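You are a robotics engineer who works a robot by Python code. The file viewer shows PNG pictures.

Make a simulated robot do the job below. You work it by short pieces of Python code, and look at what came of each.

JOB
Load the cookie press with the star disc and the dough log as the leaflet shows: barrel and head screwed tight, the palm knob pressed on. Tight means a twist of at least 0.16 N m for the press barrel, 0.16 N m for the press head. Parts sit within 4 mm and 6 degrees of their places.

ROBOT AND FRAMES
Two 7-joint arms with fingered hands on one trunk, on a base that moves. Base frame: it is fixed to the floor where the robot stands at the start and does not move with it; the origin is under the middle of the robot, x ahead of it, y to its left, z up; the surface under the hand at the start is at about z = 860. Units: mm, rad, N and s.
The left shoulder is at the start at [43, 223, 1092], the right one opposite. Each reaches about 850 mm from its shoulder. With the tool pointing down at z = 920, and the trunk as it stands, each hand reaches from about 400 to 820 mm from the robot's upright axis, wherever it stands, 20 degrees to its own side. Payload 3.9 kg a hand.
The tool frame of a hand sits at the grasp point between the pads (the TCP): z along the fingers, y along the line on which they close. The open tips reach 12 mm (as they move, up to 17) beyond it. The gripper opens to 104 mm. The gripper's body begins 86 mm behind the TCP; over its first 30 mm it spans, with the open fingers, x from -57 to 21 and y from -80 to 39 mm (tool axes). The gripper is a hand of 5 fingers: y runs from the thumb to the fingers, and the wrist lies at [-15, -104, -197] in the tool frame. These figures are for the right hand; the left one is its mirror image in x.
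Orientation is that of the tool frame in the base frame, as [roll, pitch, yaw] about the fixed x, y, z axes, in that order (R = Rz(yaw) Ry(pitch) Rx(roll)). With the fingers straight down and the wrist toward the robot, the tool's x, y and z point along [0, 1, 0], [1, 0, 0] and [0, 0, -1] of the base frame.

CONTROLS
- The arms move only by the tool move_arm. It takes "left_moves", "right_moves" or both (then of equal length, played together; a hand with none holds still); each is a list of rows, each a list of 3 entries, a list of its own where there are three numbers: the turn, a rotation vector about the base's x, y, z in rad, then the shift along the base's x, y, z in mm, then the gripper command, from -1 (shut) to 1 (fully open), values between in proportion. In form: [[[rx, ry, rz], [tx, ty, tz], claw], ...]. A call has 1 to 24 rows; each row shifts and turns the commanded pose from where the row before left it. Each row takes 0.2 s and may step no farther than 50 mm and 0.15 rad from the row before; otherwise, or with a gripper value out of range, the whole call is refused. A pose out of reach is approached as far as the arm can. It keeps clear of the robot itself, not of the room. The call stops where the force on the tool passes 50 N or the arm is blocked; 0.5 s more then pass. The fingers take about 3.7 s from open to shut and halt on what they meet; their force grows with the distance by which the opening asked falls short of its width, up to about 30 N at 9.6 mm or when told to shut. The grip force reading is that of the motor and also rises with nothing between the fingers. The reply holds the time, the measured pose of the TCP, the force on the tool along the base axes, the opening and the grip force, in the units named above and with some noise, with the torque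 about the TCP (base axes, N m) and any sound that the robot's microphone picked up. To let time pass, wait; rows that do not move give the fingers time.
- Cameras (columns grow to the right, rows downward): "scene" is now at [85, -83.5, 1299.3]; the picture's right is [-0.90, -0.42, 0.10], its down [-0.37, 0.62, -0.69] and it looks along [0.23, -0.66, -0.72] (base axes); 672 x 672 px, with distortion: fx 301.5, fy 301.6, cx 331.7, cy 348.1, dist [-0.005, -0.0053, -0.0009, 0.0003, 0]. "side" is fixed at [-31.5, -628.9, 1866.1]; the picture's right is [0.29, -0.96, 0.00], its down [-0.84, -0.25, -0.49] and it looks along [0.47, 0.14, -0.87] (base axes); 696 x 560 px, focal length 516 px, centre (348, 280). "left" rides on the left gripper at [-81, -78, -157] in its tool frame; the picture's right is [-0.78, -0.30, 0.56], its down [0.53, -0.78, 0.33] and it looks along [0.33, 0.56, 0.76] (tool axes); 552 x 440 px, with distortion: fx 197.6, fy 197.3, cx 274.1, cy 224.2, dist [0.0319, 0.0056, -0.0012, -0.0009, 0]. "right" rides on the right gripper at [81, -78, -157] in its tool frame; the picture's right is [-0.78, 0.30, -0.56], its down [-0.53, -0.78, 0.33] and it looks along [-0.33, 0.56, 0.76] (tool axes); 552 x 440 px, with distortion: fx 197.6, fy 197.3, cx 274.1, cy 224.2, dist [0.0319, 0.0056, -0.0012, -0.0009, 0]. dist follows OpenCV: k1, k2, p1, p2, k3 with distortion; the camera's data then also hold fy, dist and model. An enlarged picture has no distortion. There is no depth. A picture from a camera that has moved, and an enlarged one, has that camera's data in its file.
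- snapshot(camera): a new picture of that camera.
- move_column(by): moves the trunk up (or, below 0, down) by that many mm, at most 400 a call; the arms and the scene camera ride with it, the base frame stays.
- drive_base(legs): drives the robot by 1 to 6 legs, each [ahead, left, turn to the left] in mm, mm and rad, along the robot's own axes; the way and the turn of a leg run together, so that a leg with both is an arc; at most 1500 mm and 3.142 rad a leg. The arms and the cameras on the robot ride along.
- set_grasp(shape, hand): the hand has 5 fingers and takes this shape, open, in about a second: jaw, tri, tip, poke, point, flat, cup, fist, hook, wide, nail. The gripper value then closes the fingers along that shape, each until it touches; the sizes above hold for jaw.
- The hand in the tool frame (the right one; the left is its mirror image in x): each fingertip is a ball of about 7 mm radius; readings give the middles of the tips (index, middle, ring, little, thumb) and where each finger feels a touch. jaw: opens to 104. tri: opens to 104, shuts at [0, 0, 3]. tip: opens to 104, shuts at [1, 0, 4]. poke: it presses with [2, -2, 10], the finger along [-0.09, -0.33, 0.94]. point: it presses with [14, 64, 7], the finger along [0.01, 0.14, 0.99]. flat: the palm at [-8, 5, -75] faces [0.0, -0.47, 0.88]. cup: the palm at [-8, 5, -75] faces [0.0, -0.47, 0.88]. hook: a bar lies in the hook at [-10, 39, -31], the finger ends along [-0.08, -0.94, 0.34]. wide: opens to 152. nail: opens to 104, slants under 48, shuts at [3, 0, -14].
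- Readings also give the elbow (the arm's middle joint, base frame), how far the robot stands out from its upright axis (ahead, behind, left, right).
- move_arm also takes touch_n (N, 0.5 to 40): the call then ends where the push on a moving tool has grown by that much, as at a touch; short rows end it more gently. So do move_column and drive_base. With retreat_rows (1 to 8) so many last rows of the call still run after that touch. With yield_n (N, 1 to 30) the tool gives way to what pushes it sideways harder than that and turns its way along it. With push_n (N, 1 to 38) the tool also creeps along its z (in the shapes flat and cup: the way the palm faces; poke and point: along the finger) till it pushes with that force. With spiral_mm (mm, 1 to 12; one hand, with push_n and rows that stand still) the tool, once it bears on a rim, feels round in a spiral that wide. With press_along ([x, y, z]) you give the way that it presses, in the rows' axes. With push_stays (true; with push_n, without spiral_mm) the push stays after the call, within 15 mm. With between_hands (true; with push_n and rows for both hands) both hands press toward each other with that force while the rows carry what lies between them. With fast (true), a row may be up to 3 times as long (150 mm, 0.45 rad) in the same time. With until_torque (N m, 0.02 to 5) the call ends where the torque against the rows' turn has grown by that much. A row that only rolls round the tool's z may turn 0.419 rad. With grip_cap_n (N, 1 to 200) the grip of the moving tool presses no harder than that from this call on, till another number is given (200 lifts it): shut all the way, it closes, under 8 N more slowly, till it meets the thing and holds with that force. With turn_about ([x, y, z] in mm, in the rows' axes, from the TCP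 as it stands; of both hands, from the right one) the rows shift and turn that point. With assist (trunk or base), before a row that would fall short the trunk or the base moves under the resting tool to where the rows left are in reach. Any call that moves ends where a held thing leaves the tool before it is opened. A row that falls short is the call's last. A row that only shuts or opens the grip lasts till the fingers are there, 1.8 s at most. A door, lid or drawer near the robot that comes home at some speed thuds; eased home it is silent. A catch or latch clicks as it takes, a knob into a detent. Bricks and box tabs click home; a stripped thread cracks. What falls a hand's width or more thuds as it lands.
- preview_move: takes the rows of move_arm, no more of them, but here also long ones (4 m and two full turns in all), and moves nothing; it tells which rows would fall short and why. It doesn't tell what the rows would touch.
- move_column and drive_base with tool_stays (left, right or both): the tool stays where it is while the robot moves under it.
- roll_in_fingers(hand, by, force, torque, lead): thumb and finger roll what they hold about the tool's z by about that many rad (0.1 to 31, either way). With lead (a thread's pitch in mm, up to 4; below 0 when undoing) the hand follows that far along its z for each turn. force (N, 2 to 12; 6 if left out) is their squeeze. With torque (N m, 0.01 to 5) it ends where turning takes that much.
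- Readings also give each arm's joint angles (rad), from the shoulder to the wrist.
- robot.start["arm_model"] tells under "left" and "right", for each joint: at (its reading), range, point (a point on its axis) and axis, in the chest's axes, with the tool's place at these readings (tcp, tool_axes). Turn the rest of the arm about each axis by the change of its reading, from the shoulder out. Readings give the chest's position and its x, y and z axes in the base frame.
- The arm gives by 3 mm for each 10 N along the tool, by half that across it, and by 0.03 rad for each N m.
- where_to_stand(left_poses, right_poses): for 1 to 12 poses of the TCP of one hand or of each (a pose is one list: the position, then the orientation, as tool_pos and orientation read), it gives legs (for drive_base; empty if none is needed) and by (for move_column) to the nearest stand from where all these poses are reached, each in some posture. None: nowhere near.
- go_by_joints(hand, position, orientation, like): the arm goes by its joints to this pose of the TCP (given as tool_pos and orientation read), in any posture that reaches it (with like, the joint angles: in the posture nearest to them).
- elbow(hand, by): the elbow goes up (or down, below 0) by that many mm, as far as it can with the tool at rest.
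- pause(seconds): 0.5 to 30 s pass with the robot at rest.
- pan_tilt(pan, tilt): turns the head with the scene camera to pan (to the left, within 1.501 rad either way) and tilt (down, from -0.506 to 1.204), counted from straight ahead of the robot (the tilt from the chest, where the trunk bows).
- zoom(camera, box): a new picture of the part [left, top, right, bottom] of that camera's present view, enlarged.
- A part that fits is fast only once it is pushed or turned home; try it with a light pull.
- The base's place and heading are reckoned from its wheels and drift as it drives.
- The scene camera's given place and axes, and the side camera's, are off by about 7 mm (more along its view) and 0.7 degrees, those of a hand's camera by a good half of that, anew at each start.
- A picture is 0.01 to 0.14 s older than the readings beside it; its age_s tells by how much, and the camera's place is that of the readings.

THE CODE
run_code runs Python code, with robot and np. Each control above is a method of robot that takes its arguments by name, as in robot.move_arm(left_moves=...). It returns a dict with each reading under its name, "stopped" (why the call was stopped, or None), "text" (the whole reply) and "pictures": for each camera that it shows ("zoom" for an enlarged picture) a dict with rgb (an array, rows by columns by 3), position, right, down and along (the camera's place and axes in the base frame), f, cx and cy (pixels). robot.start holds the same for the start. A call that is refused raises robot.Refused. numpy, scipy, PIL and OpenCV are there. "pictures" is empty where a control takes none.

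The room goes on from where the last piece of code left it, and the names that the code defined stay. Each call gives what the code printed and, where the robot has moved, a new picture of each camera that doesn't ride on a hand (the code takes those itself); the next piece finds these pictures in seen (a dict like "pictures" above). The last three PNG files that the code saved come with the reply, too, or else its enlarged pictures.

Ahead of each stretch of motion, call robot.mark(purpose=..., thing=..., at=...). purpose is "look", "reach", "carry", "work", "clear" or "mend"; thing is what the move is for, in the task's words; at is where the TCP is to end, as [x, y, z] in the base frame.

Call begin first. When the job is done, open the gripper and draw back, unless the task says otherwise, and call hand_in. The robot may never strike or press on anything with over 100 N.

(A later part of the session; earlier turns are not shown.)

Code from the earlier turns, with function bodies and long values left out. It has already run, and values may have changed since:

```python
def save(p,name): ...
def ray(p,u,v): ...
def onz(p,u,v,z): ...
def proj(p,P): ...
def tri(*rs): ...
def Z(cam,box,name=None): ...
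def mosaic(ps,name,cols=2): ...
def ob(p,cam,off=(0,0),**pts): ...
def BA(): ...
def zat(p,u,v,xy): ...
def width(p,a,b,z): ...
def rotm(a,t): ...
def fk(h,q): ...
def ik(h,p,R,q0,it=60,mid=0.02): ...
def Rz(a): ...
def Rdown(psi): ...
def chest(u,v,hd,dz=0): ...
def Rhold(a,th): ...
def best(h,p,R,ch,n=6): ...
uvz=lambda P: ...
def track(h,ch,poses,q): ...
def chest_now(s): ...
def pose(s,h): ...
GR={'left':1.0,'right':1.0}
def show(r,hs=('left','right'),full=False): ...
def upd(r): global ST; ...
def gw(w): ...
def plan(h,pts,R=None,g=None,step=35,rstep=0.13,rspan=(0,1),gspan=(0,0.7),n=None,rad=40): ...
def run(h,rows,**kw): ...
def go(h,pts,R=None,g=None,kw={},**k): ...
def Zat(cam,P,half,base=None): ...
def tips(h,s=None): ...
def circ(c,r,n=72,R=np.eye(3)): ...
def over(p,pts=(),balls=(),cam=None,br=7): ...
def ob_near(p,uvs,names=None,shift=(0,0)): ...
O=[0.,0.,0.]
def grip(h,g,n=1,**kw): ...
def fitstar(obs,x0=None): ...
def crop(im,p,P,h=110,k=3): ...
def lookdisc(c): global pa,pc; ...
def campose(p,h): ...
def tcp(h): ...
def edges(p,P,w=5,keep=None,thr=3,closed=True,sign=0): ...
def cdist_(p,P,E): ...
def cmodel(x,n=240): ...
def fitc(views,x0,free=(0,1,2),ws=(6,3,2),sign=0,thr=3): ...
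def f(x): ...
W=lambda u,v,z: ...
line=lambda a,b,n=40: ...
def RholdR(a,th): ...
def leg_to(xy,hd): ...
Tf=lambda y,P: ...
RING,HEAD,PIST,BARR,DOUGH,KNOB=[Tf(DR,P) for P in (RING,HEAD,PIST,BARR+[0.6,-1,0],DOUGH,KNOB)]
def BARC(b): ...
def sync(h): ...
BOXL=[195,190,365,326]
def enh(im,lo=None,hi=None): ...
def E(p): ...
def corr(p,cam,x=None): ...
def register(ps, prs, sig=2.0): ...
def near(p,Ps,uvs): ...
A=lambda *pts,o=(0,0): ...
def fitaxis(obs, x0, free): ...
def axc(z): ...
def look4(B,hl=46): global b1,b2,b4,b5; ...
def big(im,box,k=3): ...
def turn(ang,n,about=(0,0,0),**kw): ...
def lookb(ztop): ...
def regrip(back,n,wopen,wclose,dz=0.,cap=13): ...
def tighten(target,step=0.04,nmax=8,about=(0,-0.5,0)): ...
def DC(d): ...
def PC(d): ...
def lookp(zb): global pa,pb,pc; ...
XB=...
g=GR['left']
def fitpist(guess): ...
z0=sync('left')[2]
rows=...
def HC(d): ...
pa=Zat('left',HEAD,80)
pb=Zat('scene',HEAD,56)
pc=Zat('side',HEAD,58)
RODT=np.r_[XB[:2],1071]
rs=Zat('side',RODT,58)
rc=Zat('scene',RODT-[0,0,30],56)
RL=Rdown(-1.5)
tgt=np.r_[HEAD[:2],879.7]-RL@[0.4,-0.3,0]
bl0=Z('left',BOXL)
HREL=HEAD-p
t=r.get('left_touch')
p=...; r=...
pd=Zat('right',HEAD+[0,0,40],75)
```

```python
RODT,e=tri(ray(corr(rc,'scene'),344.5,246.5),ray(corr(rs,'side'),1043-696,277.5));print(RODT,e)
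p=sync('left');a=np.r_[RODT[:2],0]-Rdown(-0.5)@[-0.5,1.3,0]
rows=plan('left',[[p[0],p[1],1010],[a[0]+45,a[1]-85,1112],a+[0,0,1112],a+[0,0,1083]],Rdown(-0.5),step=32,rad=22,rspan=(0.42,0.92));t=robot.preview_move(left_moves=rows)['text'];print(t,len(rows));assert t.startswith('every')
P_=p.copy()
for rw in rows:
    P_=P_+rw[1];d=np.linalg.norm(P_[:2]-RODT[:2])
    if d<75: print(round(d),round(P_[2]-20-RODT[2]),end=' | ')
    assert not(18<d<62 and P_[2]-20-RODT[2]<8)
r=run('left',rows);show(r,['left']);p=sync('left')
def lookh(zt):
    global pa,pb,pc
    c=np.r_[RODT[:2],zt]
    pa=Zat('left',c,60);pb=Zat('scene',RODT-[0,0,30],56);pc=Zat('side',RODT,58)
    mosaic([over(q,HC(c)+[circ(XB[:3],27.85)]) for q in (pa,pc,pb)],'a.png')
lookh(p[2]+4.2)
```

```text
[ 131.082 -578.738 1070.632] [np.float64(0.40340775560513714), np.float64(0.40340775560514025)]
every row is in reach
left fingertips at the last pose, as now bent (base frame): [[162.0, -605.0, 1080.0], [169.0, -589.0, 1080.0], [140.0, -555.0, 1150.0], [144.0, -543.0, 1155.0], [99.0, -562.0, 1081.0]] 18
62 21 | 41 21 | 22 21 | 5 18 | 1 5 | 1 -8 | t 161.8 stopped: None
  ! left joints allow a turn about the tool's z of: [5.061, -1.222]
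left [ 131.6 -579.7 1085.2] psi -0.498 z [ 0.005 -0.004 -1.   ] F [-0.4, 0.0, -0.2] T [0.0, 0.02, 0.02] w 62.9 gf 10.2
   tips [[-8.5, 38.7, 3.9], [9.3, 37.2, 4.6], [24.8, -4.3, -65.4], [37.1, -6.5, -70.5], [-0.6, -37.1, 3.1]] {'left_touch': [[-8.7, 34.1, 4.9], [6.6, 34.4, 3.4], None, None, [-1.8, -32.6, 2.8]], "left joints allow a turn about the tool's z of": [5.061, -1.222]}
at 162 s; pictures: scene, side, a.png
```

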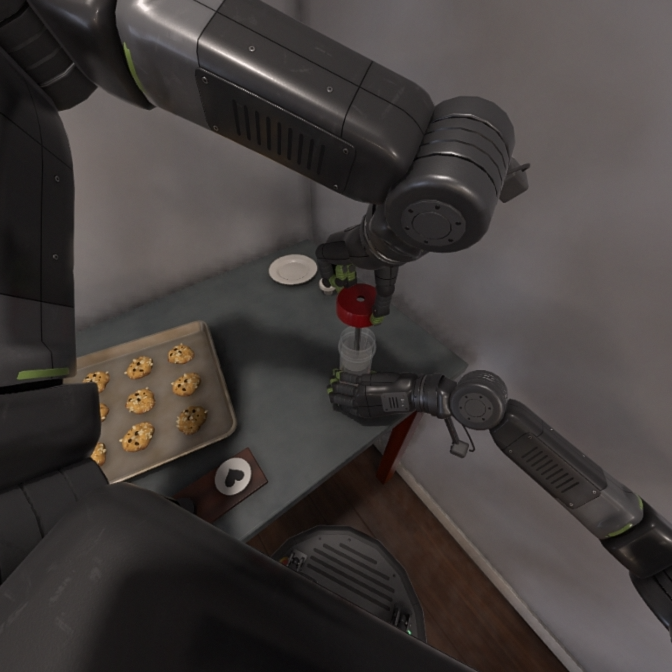

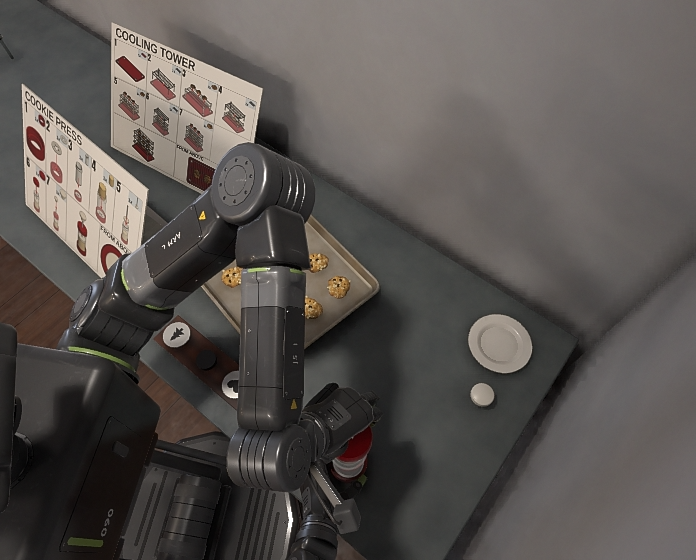

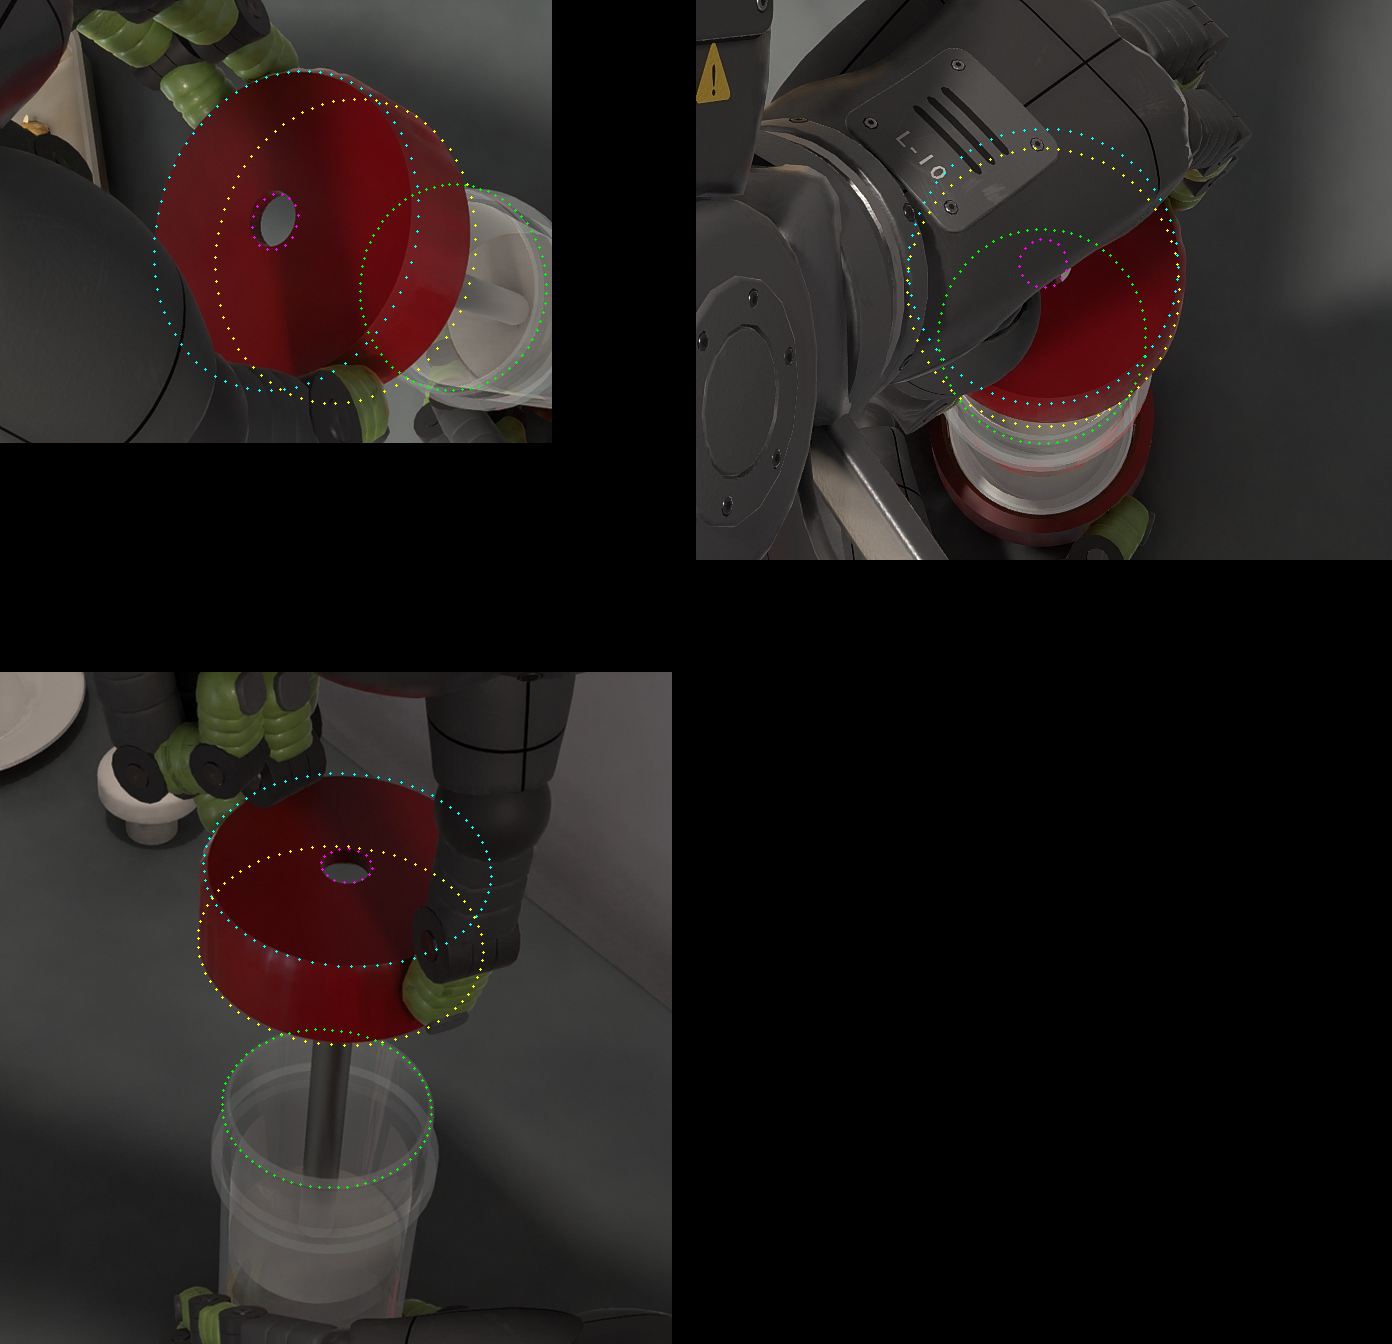

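```python
g=GR['left'];z0=sync('left')[2]
r=run('left',[[O,[-0.8,0.7,-3],g],[O,[0,0,-5],g],[O,[0,0,-4],g],[O,[0,0,-2.5],g],[O,[0,0,-2.5],g],[O,[0,0,-3],g]]+[[O,[0,0,-5],g]]*7+[[O,[0,0,-3],g]]+[[O,[0,0,-2],g]]*10,touch_n=2.5);show(r);p=sync('left');print(z0-p[2],p)
lookh(p[2]+4.2)
```

```text
t 166.3 stopped: stopped in row 20 (left hand): the force on the tool changed by as much as was asked; the commanded pose now lies on the row's line, as far along as the tool got
  ! left joints allow a turn about the tool's z of: [5.236, -1.222]
  ! stopped in row 20 (left hand): the force on the tool changed by as much as was asked; the commanded pose now lies on the row's line, as far along as the tool got
left [ 128.8 -577.8 1018.5] psi -0.499 z [ 0.005 -0.001 -1.   ] F [0.2, 0.9, 1.4] T [0.02, 0.04, 0.02] w 62.4 gf 10.0
   tips [[-8.5, 38.7, 3.9], [9.3, 37.2, 4.6], [24.8, -4.3, -65.4], [37.1, -6.5, -70.5], [0.0, -37.9, 3.2]] {'left_touch': [[-9.4, 33.4, 4.2], [7.2, 33.2, 3.9], None, None, [-1.6, -32.8, 3.0]], "left joints allow a turn about the tool's z of": [5.236, -1.222]}
right [ 127.1 -577.5  877.7] psi 0.997 z [ 0.719 -0.466 -0.515] F [0.8, -0.1, 0.5] T [-0.04, 0.04, -0.02] w 60.5 gf 14.6
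   tips [[5.2, 39.3, 3.8], [-11.1, 39.1, 3.3], [-27.5, 32.3, 0.3], [-42.9, 35.3, -11.6], [0.2, -38.5, 3.4]] {'right_touch': [[5.6, 34.3, 3.2], [-11.5, 34.4, 3.6], [-26.0, 27.7, -2.2], None, [-0.7, -34.0, 3.7]]}
65.87853472588745 [ 129.512 -578.704 1018.226]
at 166 s; pictures: scene, side, a.png
```

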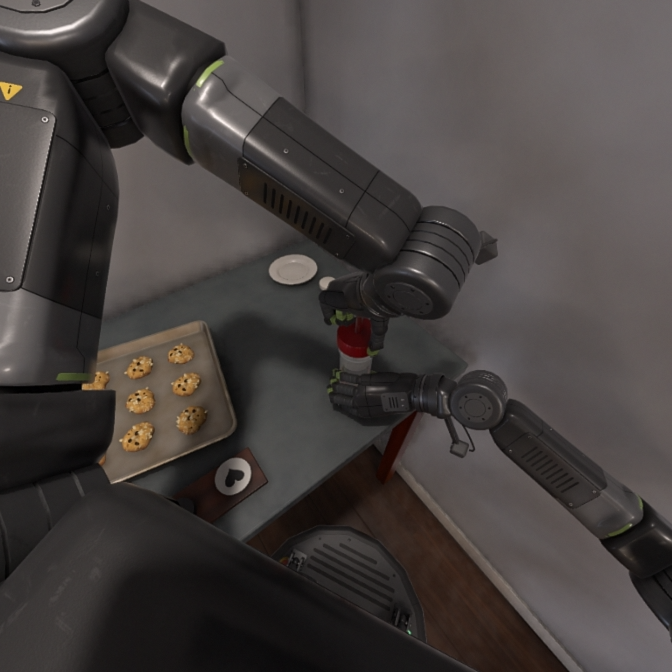

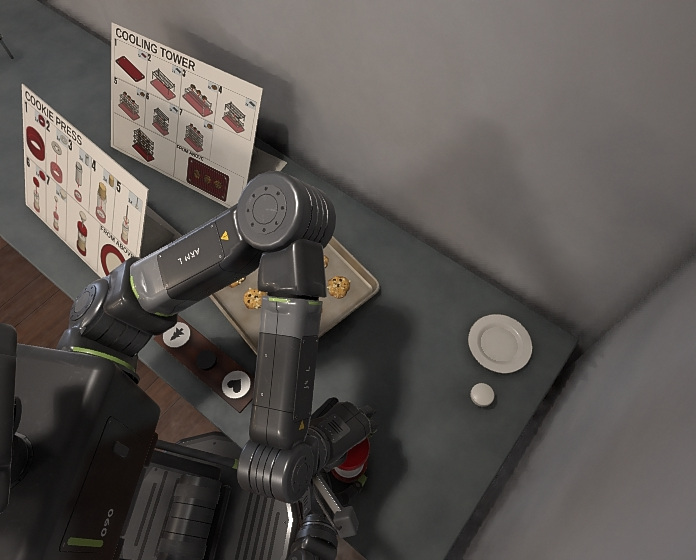

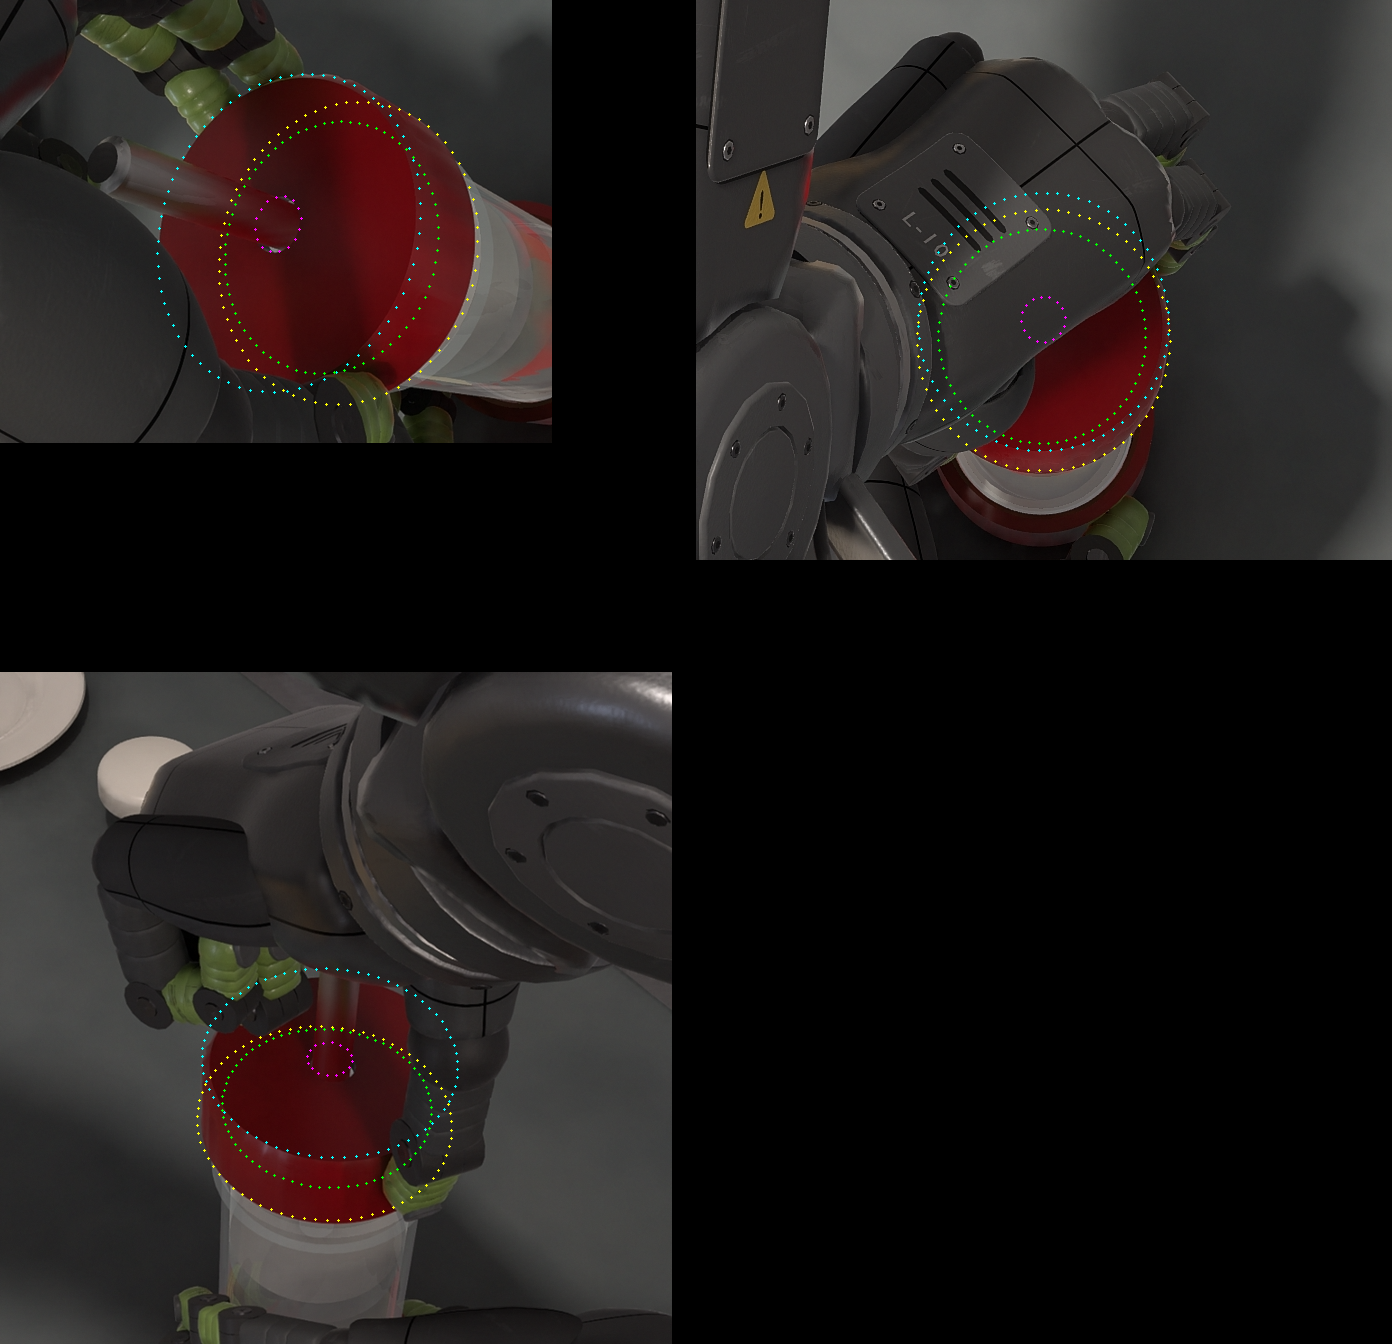

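```python
robot.mark(purpose='work',thing='press head',at=[XB[0],XB[1],1006])
r=turn(-3.6,14,(-1.0,0.5,0),push_n=3,until_torque=0.12);p=sync('left');print(r['left_joint angles'])
lookh(p[2]+4.2)
```

```text
t 169.6 stopped: None
  ! left joints allow a turn about the tool's z of: [1.571, -4.712]
left [ 131.2 -579.3 1014.7] psi 2.191 z [-0.013  0.003 -1.   ] F [-0.5, 0.0, 2.7] T [-0.1, -0.06, 0.06] w 62.4 gf 10.0
   tips [[-8.5, 38.7, 3.9], [9.3, 37.2, 4.6], [24.8, -4.3, -65.4], [37.1, -6.5, -70.5], [-0.9, -37.3, 3.9]] {'left_touch': [[-8.3, 34.4, 4.6], [7.6, 32.5, 4.3], None, None, [-1.2, -33.9, 3.6]], "left joints allow a turn about the tool's z of": [1.571, -4.712]}
right [ 127.4 -577.5  877.7] psi 0.998 z [ 0.72  -0.465 -0.515] F [-0.6, 0.2, -0.1] T [0.0, -0.02, -0.01] w 61.4 gf 15.4
   tips [[6.5, 38.7, 4.3], [-11.1, 39.1, 3.3], [-27.8, 33.0, -0.3], [-42.9, 35.3, -11.6], [0.2, -38.5, 3.4]] {'right_touch': [[6.5, 34.1, 3.8], [-11.5, 34.1, 5.6], [-27.0, 26.8, -1.8], None, [-0.2, -33.0, 3.3]]}
tcp [ 130.824 -580.375 1013.389]
[1.742, 0.613, -1.613, 1.571, 2.328, -1.669, -1.663]
at 170 s; pictures: scene, side, a.png
```

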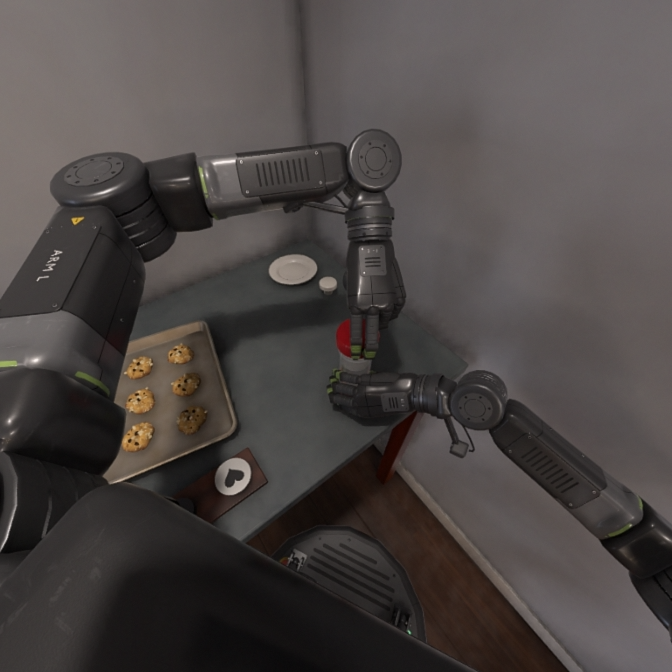

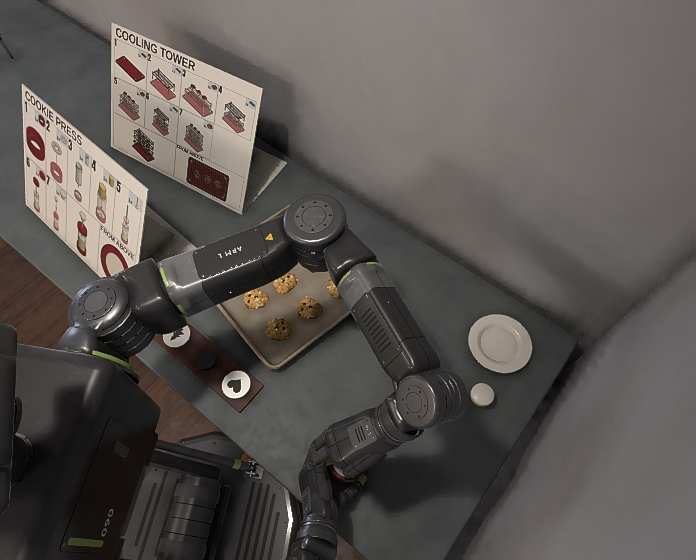

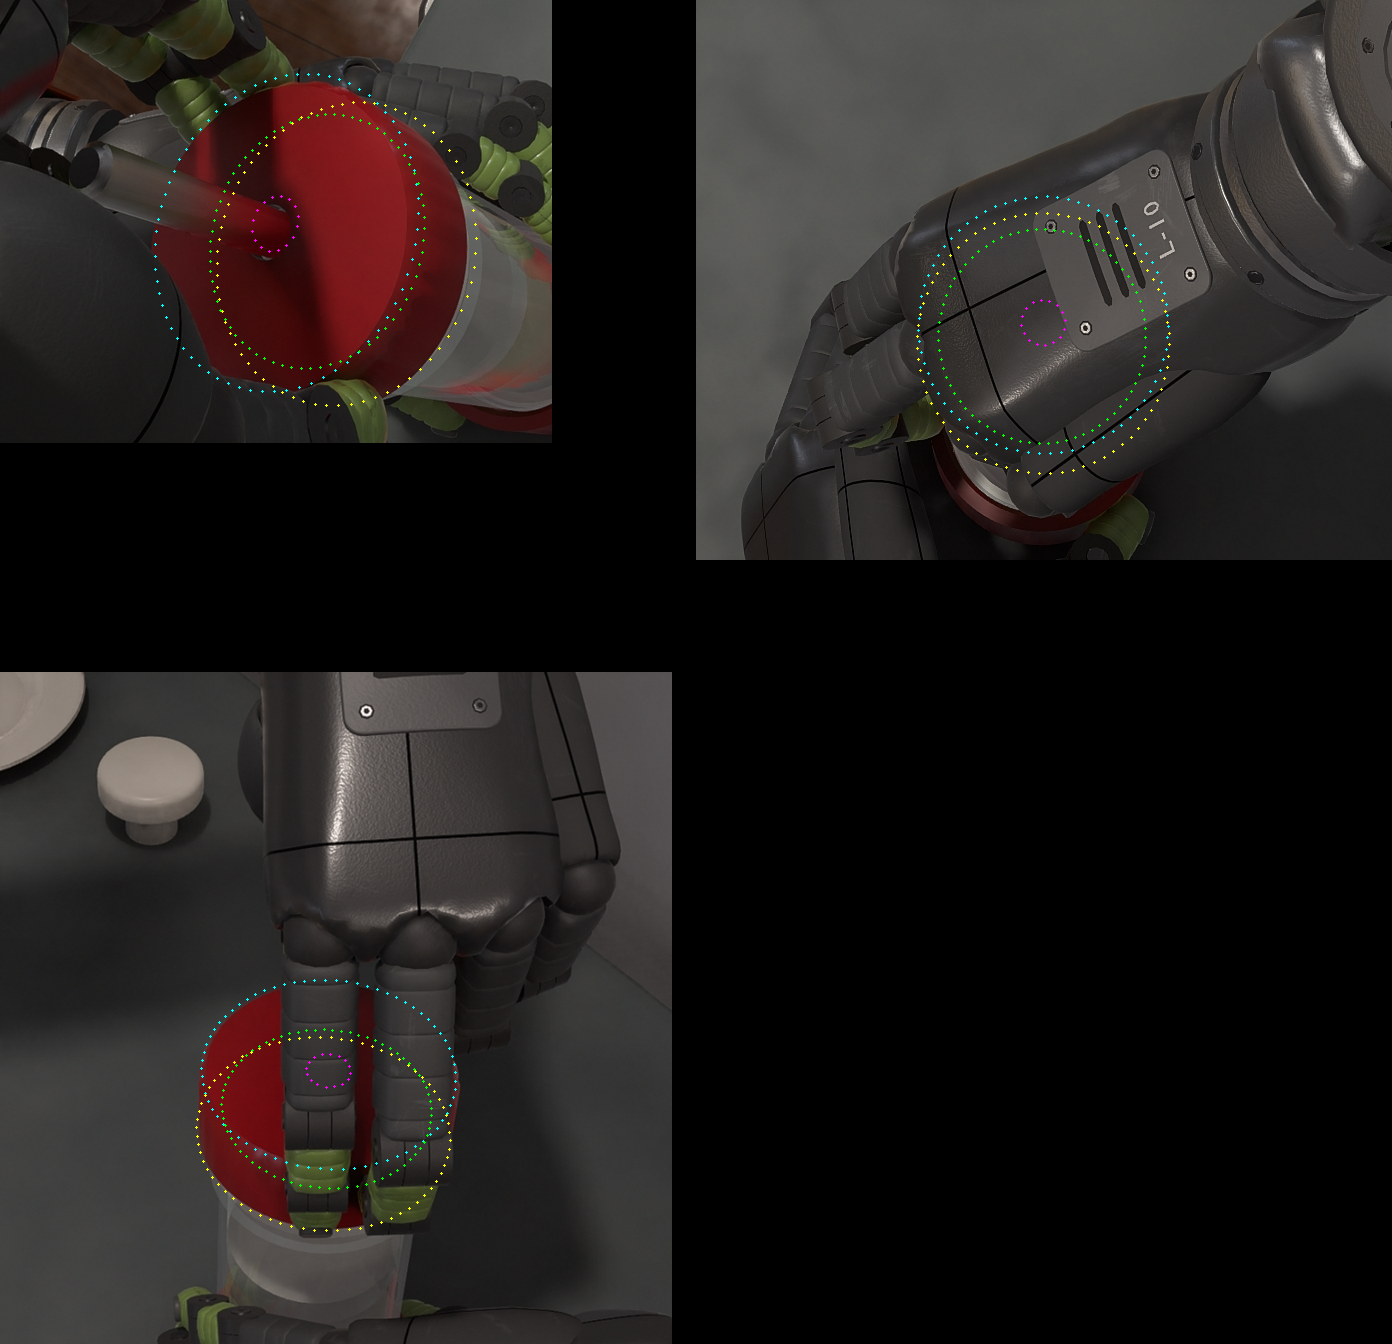

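```python
def regrip2(back,n,wopen,wclose,dz,cap):
    rows=[[O,O,gw(wopen)],[[0,0,0.14],[0,0,dz],gw(wopen)]]+[[[0,0,(back-0.14)/n],O,gw(wopen)]]*n+[[O,O,gw(wclose)]]*2
    r=run('left',rows,grip_cap_n=cap);show(r,['left'])
    t=r.get('left_touch');assert t and all(t[i] is not None for i in(0,1,4)) and not r['stopped']
    return r
for k in range(2):
    regrip2(3.7,10,82,50,0.9,12)
    r=turn(-3.7,16,(-0.6,0.3,0),push_n=3,until_torque=0.12);p=sync('left')
    if r['stopped']: break
lookh(p[2]+4.2)
```

```text
t 174.8 stopped: None
  ! left joints allow a turn about the tool's z of: [5.236, -1.047]
left [ 130.  -580.8 1014.7] psi -0.394 z [ 0.006 -0.    -1.   ] F [-1.0, 0.4, 0.4] T [0.01, 0.0, 0.02] w 60.1 gf 12.0
   tips [[-9.4, 37.4, 4.2], [9.6, 36.9, 4.9], [24.8, -7.0, -61.7], [36.2, -8.5, -67.8], [-0.5, -38.9, 3.4]] {'left_mean force': [-0.61, 0.3, 0.04], 'left_touch': [[-8.0, 31.5, 4.2], [7.2, 32.8, 3.5], None, None, [0.6, -33.4, 2.6]], "left joints allow a turn about the tool's z of": [5.236, -1.047]}
t 178.6 stopped: None
  ! left joints allow a turn about the tool's z of: [1.571, -4.712]
left [ 131.7 -581.4 1011.9] psi 2.189 z [-0.008  0.    -1.   ] F [0.5, 2.7, 2.8] T [0.05, 0.02, 0.04] w 61.4 gf 11.9
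   tips [[-9.5, 38.0, 4.2], [8.1, 37.0, 3.9], [24.8, -3.7, -66.0], [36.8, -4.6, -71.3], [-0.6, -37.4, 2.7]] {'left_touch': [[-8.1, 32.9, 4.2], [6.2, 32.7, 4.0], None, None, [-0.1, -33.0, 3.2]], "left joints allow a turn about the tool's z of": [1.571, -4.712]}
right [ 127.4 -577.6  878. ] psi 0.998 z [ 0.72  -0.463 -0.517] F [-1.5, -1.7, 2.7] T [0.1, -0.05, -0.02] w 61.0 gf 15.3
   tips [[6.1, 38.4, 3.9], [-11.0, 38.8, 4.9], [-27.2, 32.1, -0.9], [-42.9, 35.3, -11.6], [0.2, -38.5, 3.4]] {'right_touch': [[6.3, 34.8, 3.0], [-10.6, 34.5, 4.3], [-26.6, 26.6, -2.1], None, [-0.3, -33.6, 3.3]]}
tcp [ 132.249 -581.842 1011.401]
t 183.8 stopped: None
  ! left joints allow a turn about the tool's z of: [5.236, -1.047]
left [ 129.3 -581.8 1011.8] psi -0.396 z [ 0.004  0.    -1.   ] F [0.7, 0.0, 0.7] T [-0.01, -0.03, -0.02] w 59.9 gf 12.0
   tips [[-8.8, 34.9, 4.5], [8.7, 36.9, 3.0], [25.5, -6.7, -62.4], [36.4, -6.7, -67.5], [0.2, -39.6, 2.5]] {'left_mean force': [0.08, -0.06, -0.2], 'left_touch': [[-7.0, 30.3, 3.5], [9.2, 31.7, 3.5], None, None, [0.4, -34.0, 3.2]], "left joints allow a turn about the tool's z of": [5.236, -1.047]}
t 187.6 stopped: None
  ! left joints allow a turn about the tool's z of: [1.571, -4.712]
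left [ 130.7 -580.6 1010.4] psi 2.191 z [-0.009  0.007 -1.   ] F [1.0, 3.6, 2.9] T [0.09, 0.07, 0.03] w 60.1 gf 12.0
   tips [[-8.7, 36.5, 4.0], [8.7, 36.9, 3.0], [24.8, -4.6, -64.8], [37.2, -5.1, -71.4], [-0.3, -39.4, 3.4]] {'left_touch': [[-6.9, 31.2, 3.5], [7.8, 32.0, 3.3], None, None, [-0.1, -33.9, 3.7]], "left joints allow a turn about the tool's z of": [1.571, -4.712]}
right [ 128.  -578.2  879.5] psi 0.995 z [ 0.72  -0.465 -0.516] F [-0.5, -3.7, 2.0] T [0.18, -0.14, -0.08] w 60.6 gf 15.6
   tips [[5.3, 38.1, 3.7], [-11.5, 38.7, 4.6], [-26.7, 32.0, -0.3], [-42.9, 35.3, -11.6], [0.2, -38.5, 3.4]] {'right_touch': [[5.8, 34.2, 4.2], [-10.5, 32.9, 3.9], [-25.9, 25.7, -2.8], None, [-0.3, -33.1, 2.7]]}
tcp [ 131.374 -581.777 1009.034]
at 188 s; pictures: scene, side, a.png
```

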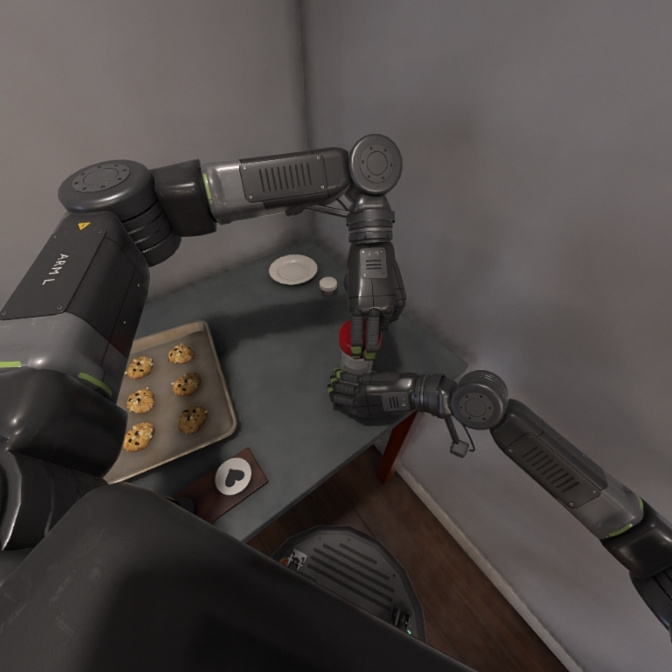

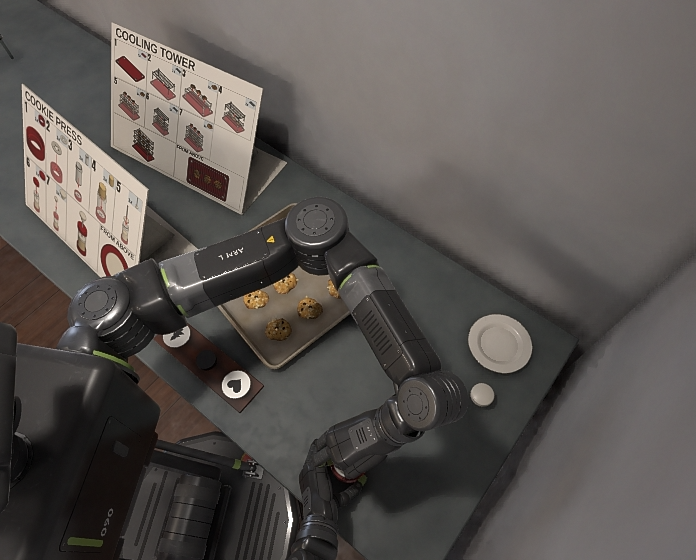

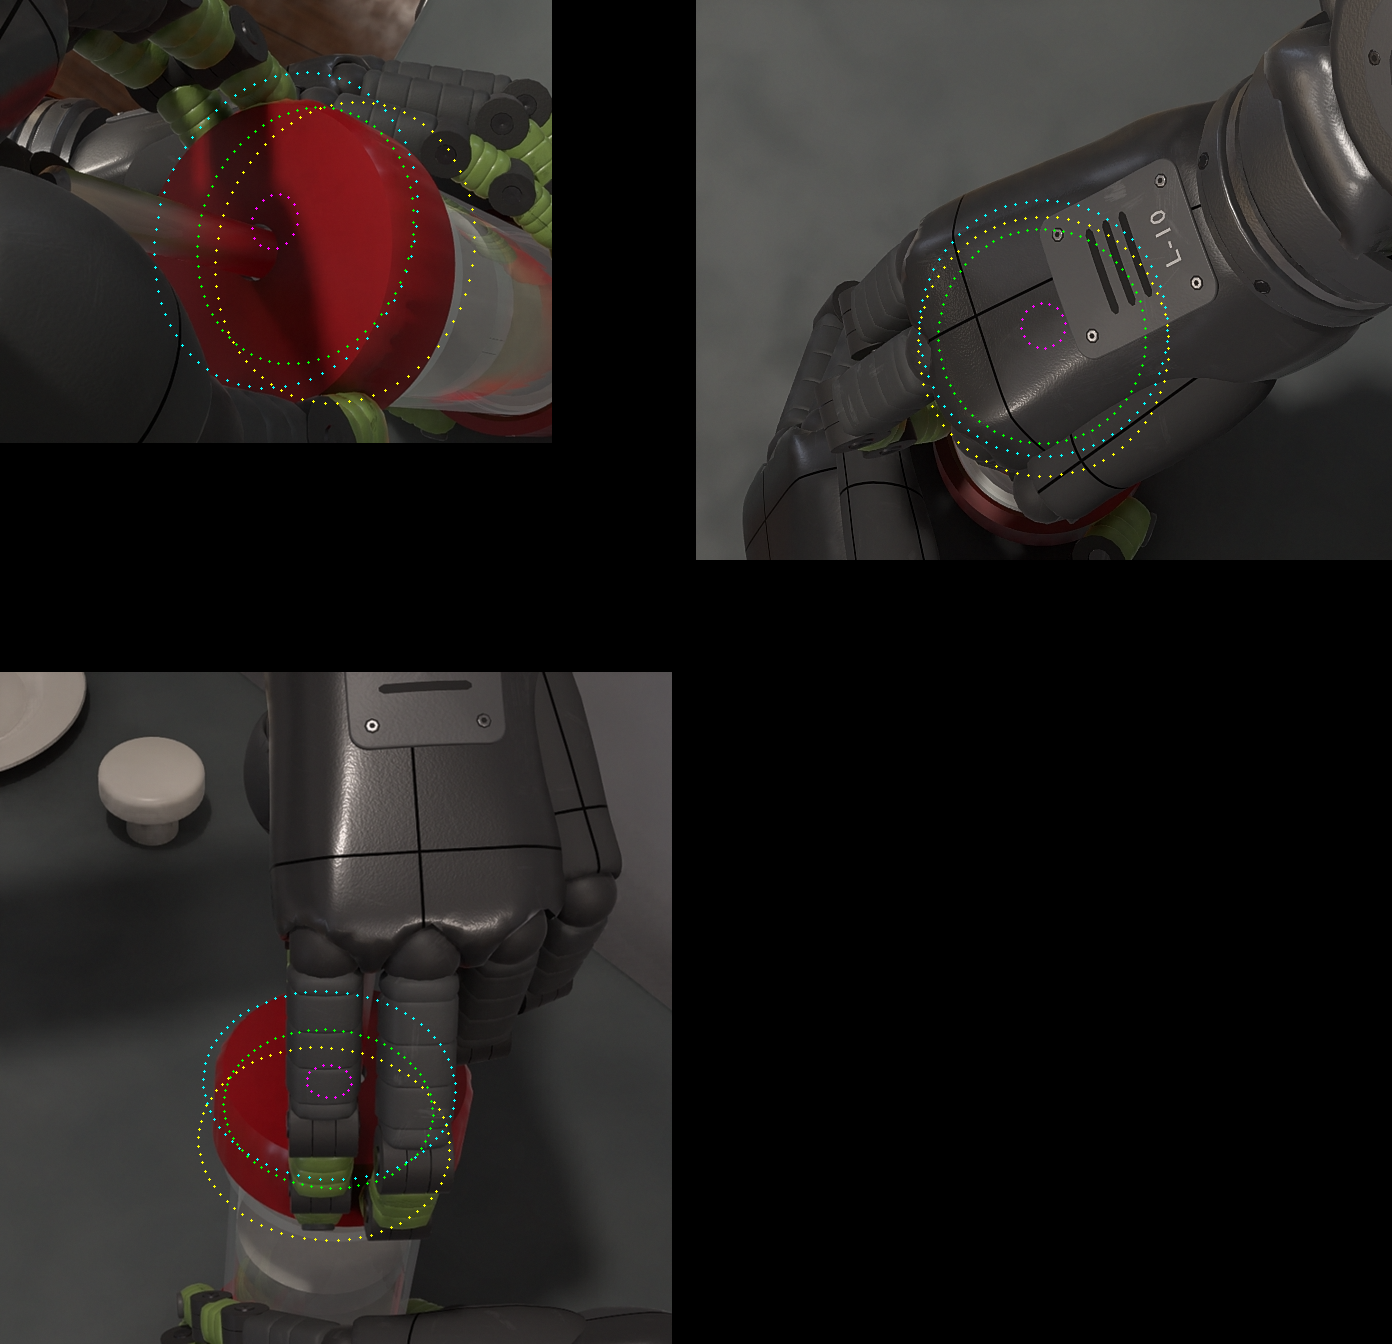

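```python
g=GR['left'];r=run('left',[[O,[0.4,2.2,0],g]]*2);show(r)
regrip2(3.7,10,82,50,0.9,13)
r=turn(-3.7,20,(0,0,0),push_n=3,until_torque=0.13);p=sync('left')
lookh(p[2]+4.2)
```

```text
t 188.5 stopped: None
  ! left joints allow a turn about the tool's z of: [1.571, -4.712]
left [ 132.3 -578.  1009.9] psi 2.188 z [-0.008 -0.003 -1.   ] F [2.1, 2.3, 2.6] T [-0.02, 0.03, 0.03] w 59.7 gf 12.9
   tips [[-8.7, 36.5, 4.0], [8.7, 36.9, 3.0], [24.8, -4.6, -64.8], [37.2, -5.1, -71.4], [0.8, -39.5, 3.1]] {'left_touch': [[-6.8, 31.1, 4.0], [8.0, 31.7, 4.4], None, None, [-0.7, -34.3, 2.9]], "left joints allow a turn about the tool's z of": [1.571, -4.712]}
right [ 126.3 -577.5  877.9] psi 0.995 z [ 0.718 -0.464 -0.518] F [-0.4, -2.2, 1.9] T [0.1, -0.05, -0.09] w 60.6 gf 15.0
   tips [[6.6, 37.9, 3.1], [-11.4, 38.8, 4.0], [-26.7, 32.0, -0.3], [-42.9, 35.3, -11.6], [0.2, -38.5, 3.4]] {'right_touch': [[6.3, 34.6, 5.4], [-11.4, 34.2, 3.7], [-25.5, 27.2, -1.8], None, [0.1, -32.1, 2.6]]}
t 193.8 stopped: None
  ! left joints allow a turn about the tool's z of: [5.411, -1.047]
left [ 130.6 -579.4 1009.8] psi -0.396 z [ 0.004  0.002 -1.   ] F [-0.3, 0.5, 0.5] T [-0.01, 0.0, -0.01] w 59.9 gf 12.8
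   tips [[-8.6, 37.1, 3.6], [9.0, 37.5, 4.1], [25.5, -7.0, -61.1], [36.3, -8.1, -67.7], [0.8, -39.5, 3.1]] {'left_mean force': [0.41, -0.21, 0.15], 'left_touch': [[-7.5, 32.2, 4.0], [6.2, 32.3, 4.4], None, None, [-0.8, -33.9, 4.1]], "left joints allow a turn about the tool's z of": [5.411, -1.047]}
t 196.1 stopped: stopped in row 10 (left hand): the torque grew by the amount asked; the commanded pose is now the measured one
  ! left joints allow a turn about the tool's z of: [3.84, -2.443]
  ! stopped in row 10 (left hand): the torque grew by the amount asked; the commanded pose is now the measured one
left [ 129.4 -577.  1008.4] psi -1.850 z [-0.    -0.005 -1.   ] F [-0.1, 0.5, 0.0] T [0.0, -0.01, -0.08] w 58.9 gf 12.7
   tips [[-8.8, 36.3, 3.6], [9.6, 37.1, 3.5], [24.8, -3.8, -65.7], [37.2, -5.0, -71.2], [3.4, -39.4, 3.4]] {'left_touch': [[-8.4, 32.2, 3.9], [7.8, 32.0, 3.9], None, None, [2.1, -33.0, 2.5]], "left joints allow a turn about the tool's z of": [3.84, -2.443]}
right [ 127.9 -576.4  878.5] psi 1.002 z [ 0.721 -0.461 -0.517] F [1.9, 1.4, 1.1] T [0.01, 0.02, 0.12] w 60.9 gf 14.8
   tips [[5.9, 39.5, 3.8], [-11.4, 38.8, 4.0], [-26.7, 32.0, -0.3], [-42.9, 35.3, -11.6], [-0.1, -36.8, 2.9]] {'right_touch': [[6.2, 34.0, 3.9], [-10.6, 34.2, 2.9], [-26.0, 27.2, -2.4], None, [0.1, -32.1, 3.3]]}
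tcp [ 129.266 -577.813 1006.853]
at 196 s; pictures: scene, side, a.png
```

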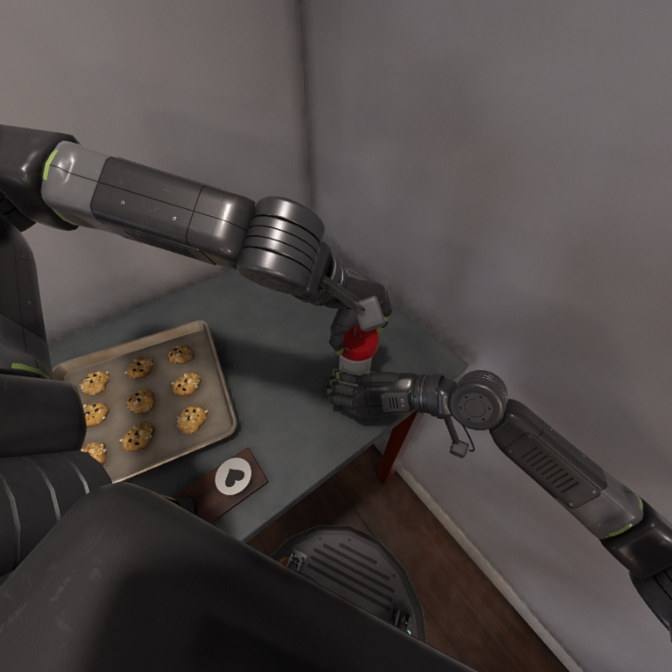

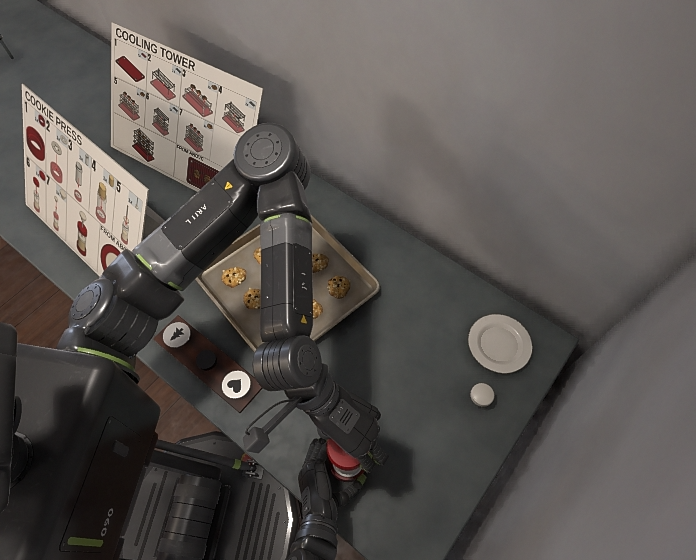

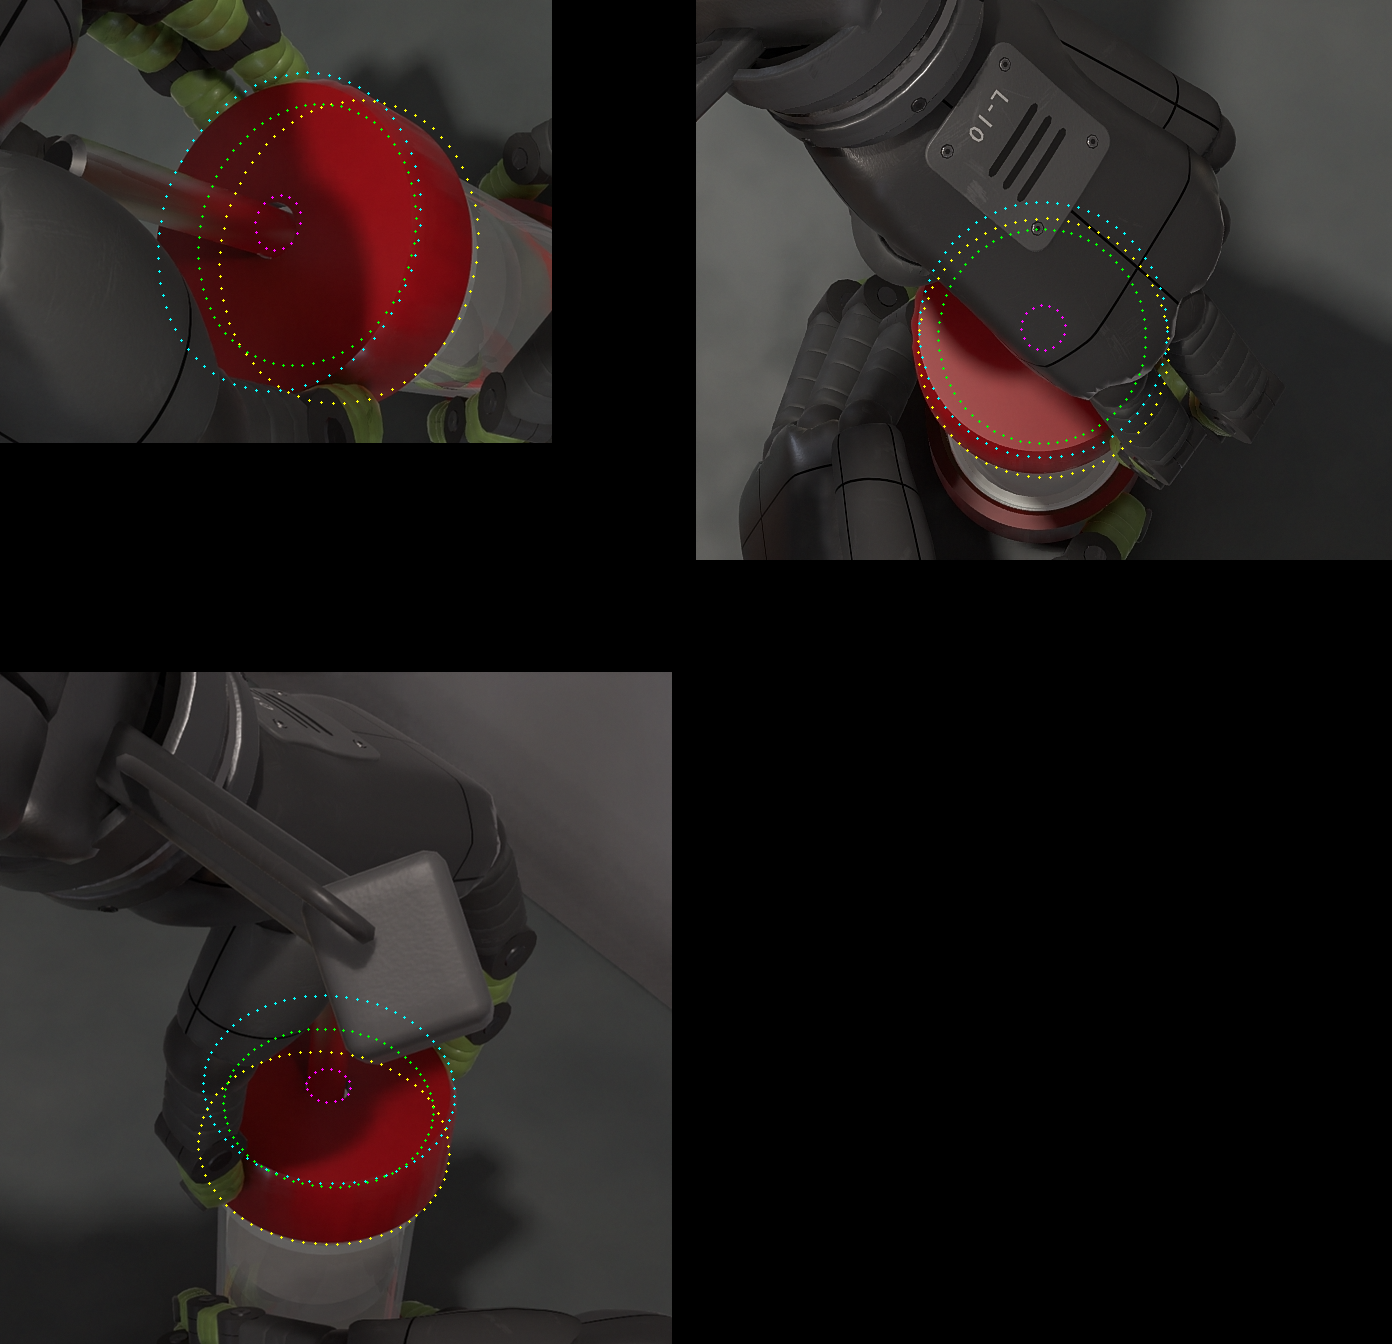

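```python
r=tighten(0.25,step=0.045,nmax=6,about=(0,0,0));p=sync('left')
lookh(p[2]+4.2)
```

```text
psi -1.890 [0.0, 0.0, -0.07] [0.0, 0.01, 0.11] [-0.2, -0.8, 0.4] [1.3, 0.0, -0.2] None []
psi -1.932 [0.03, -0.01, -0.04] [-0.03, -0.02, 0.02] [0.2, -0.6, -0.4] [0.4, 0.3, 0.1] None []
psi -1.974 [0.05, 0.0, 0.13] [-0.03, 0.07, -0.13] [0.0, -1.5, 0.2] [0.2, 0.4, 0.4] None []
psi -2.015 [0.08, -0.01, 0.3] [-0.12, 0.08, -0.24] [-0.3, -0.4, 0.3] [0.2, 0.7, -0.7] None []
t 199.4 stopped: None
  ! left joints allow a turn about the tool's z of: [3.665, -2.618]
left [ 130.4 -579.4 1009.5] psi -2.015 z [-0.001 -0.001 -1.   ] F [-0.3, -0.4, 0.3] T [0.08, -0.01, 0.3] w 61.2 gf 12.9
   tips [[-7.8, 37.5, 3.9], [8.8, 35.3, 3.6], [24.8, -3.8, -65.7], [37.2, -5.0, -71.2], [-2.1, -39.3, 3.0]] {'left_touch': [[-8.5, 31.9, 4.1], [7.6, 30.8, 4.5], None, None, [-3.2, -33.9, 2.9]], "left joints allow a turn about the tool's z of": [3.665, -2.618]}
right [ 126.  -578.2  878.1] psi 0.991 z [ 0.715 -0.471 -0.517] F [0.2, 0.7, -0.7] T [-0.12, 0.08, -0.24] w 60.7 gf 15.2
   tips [[5.1, 38.8, 3.7], [-11.4, 38.8, 4.0], [-26.7, 32.0, -0.3], [-42.9, 35.3, -11.6], [0.6, -37.5, 3.1]] {'right_touch': [[5.4, 34.0, 4.2], [-10.8, 33.6, 3.8], [-25.9, 26.6, -2.1], None, [1.0, -31.7, 3.6]]}
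at 199 s; pictures: scene, side, a.png
```

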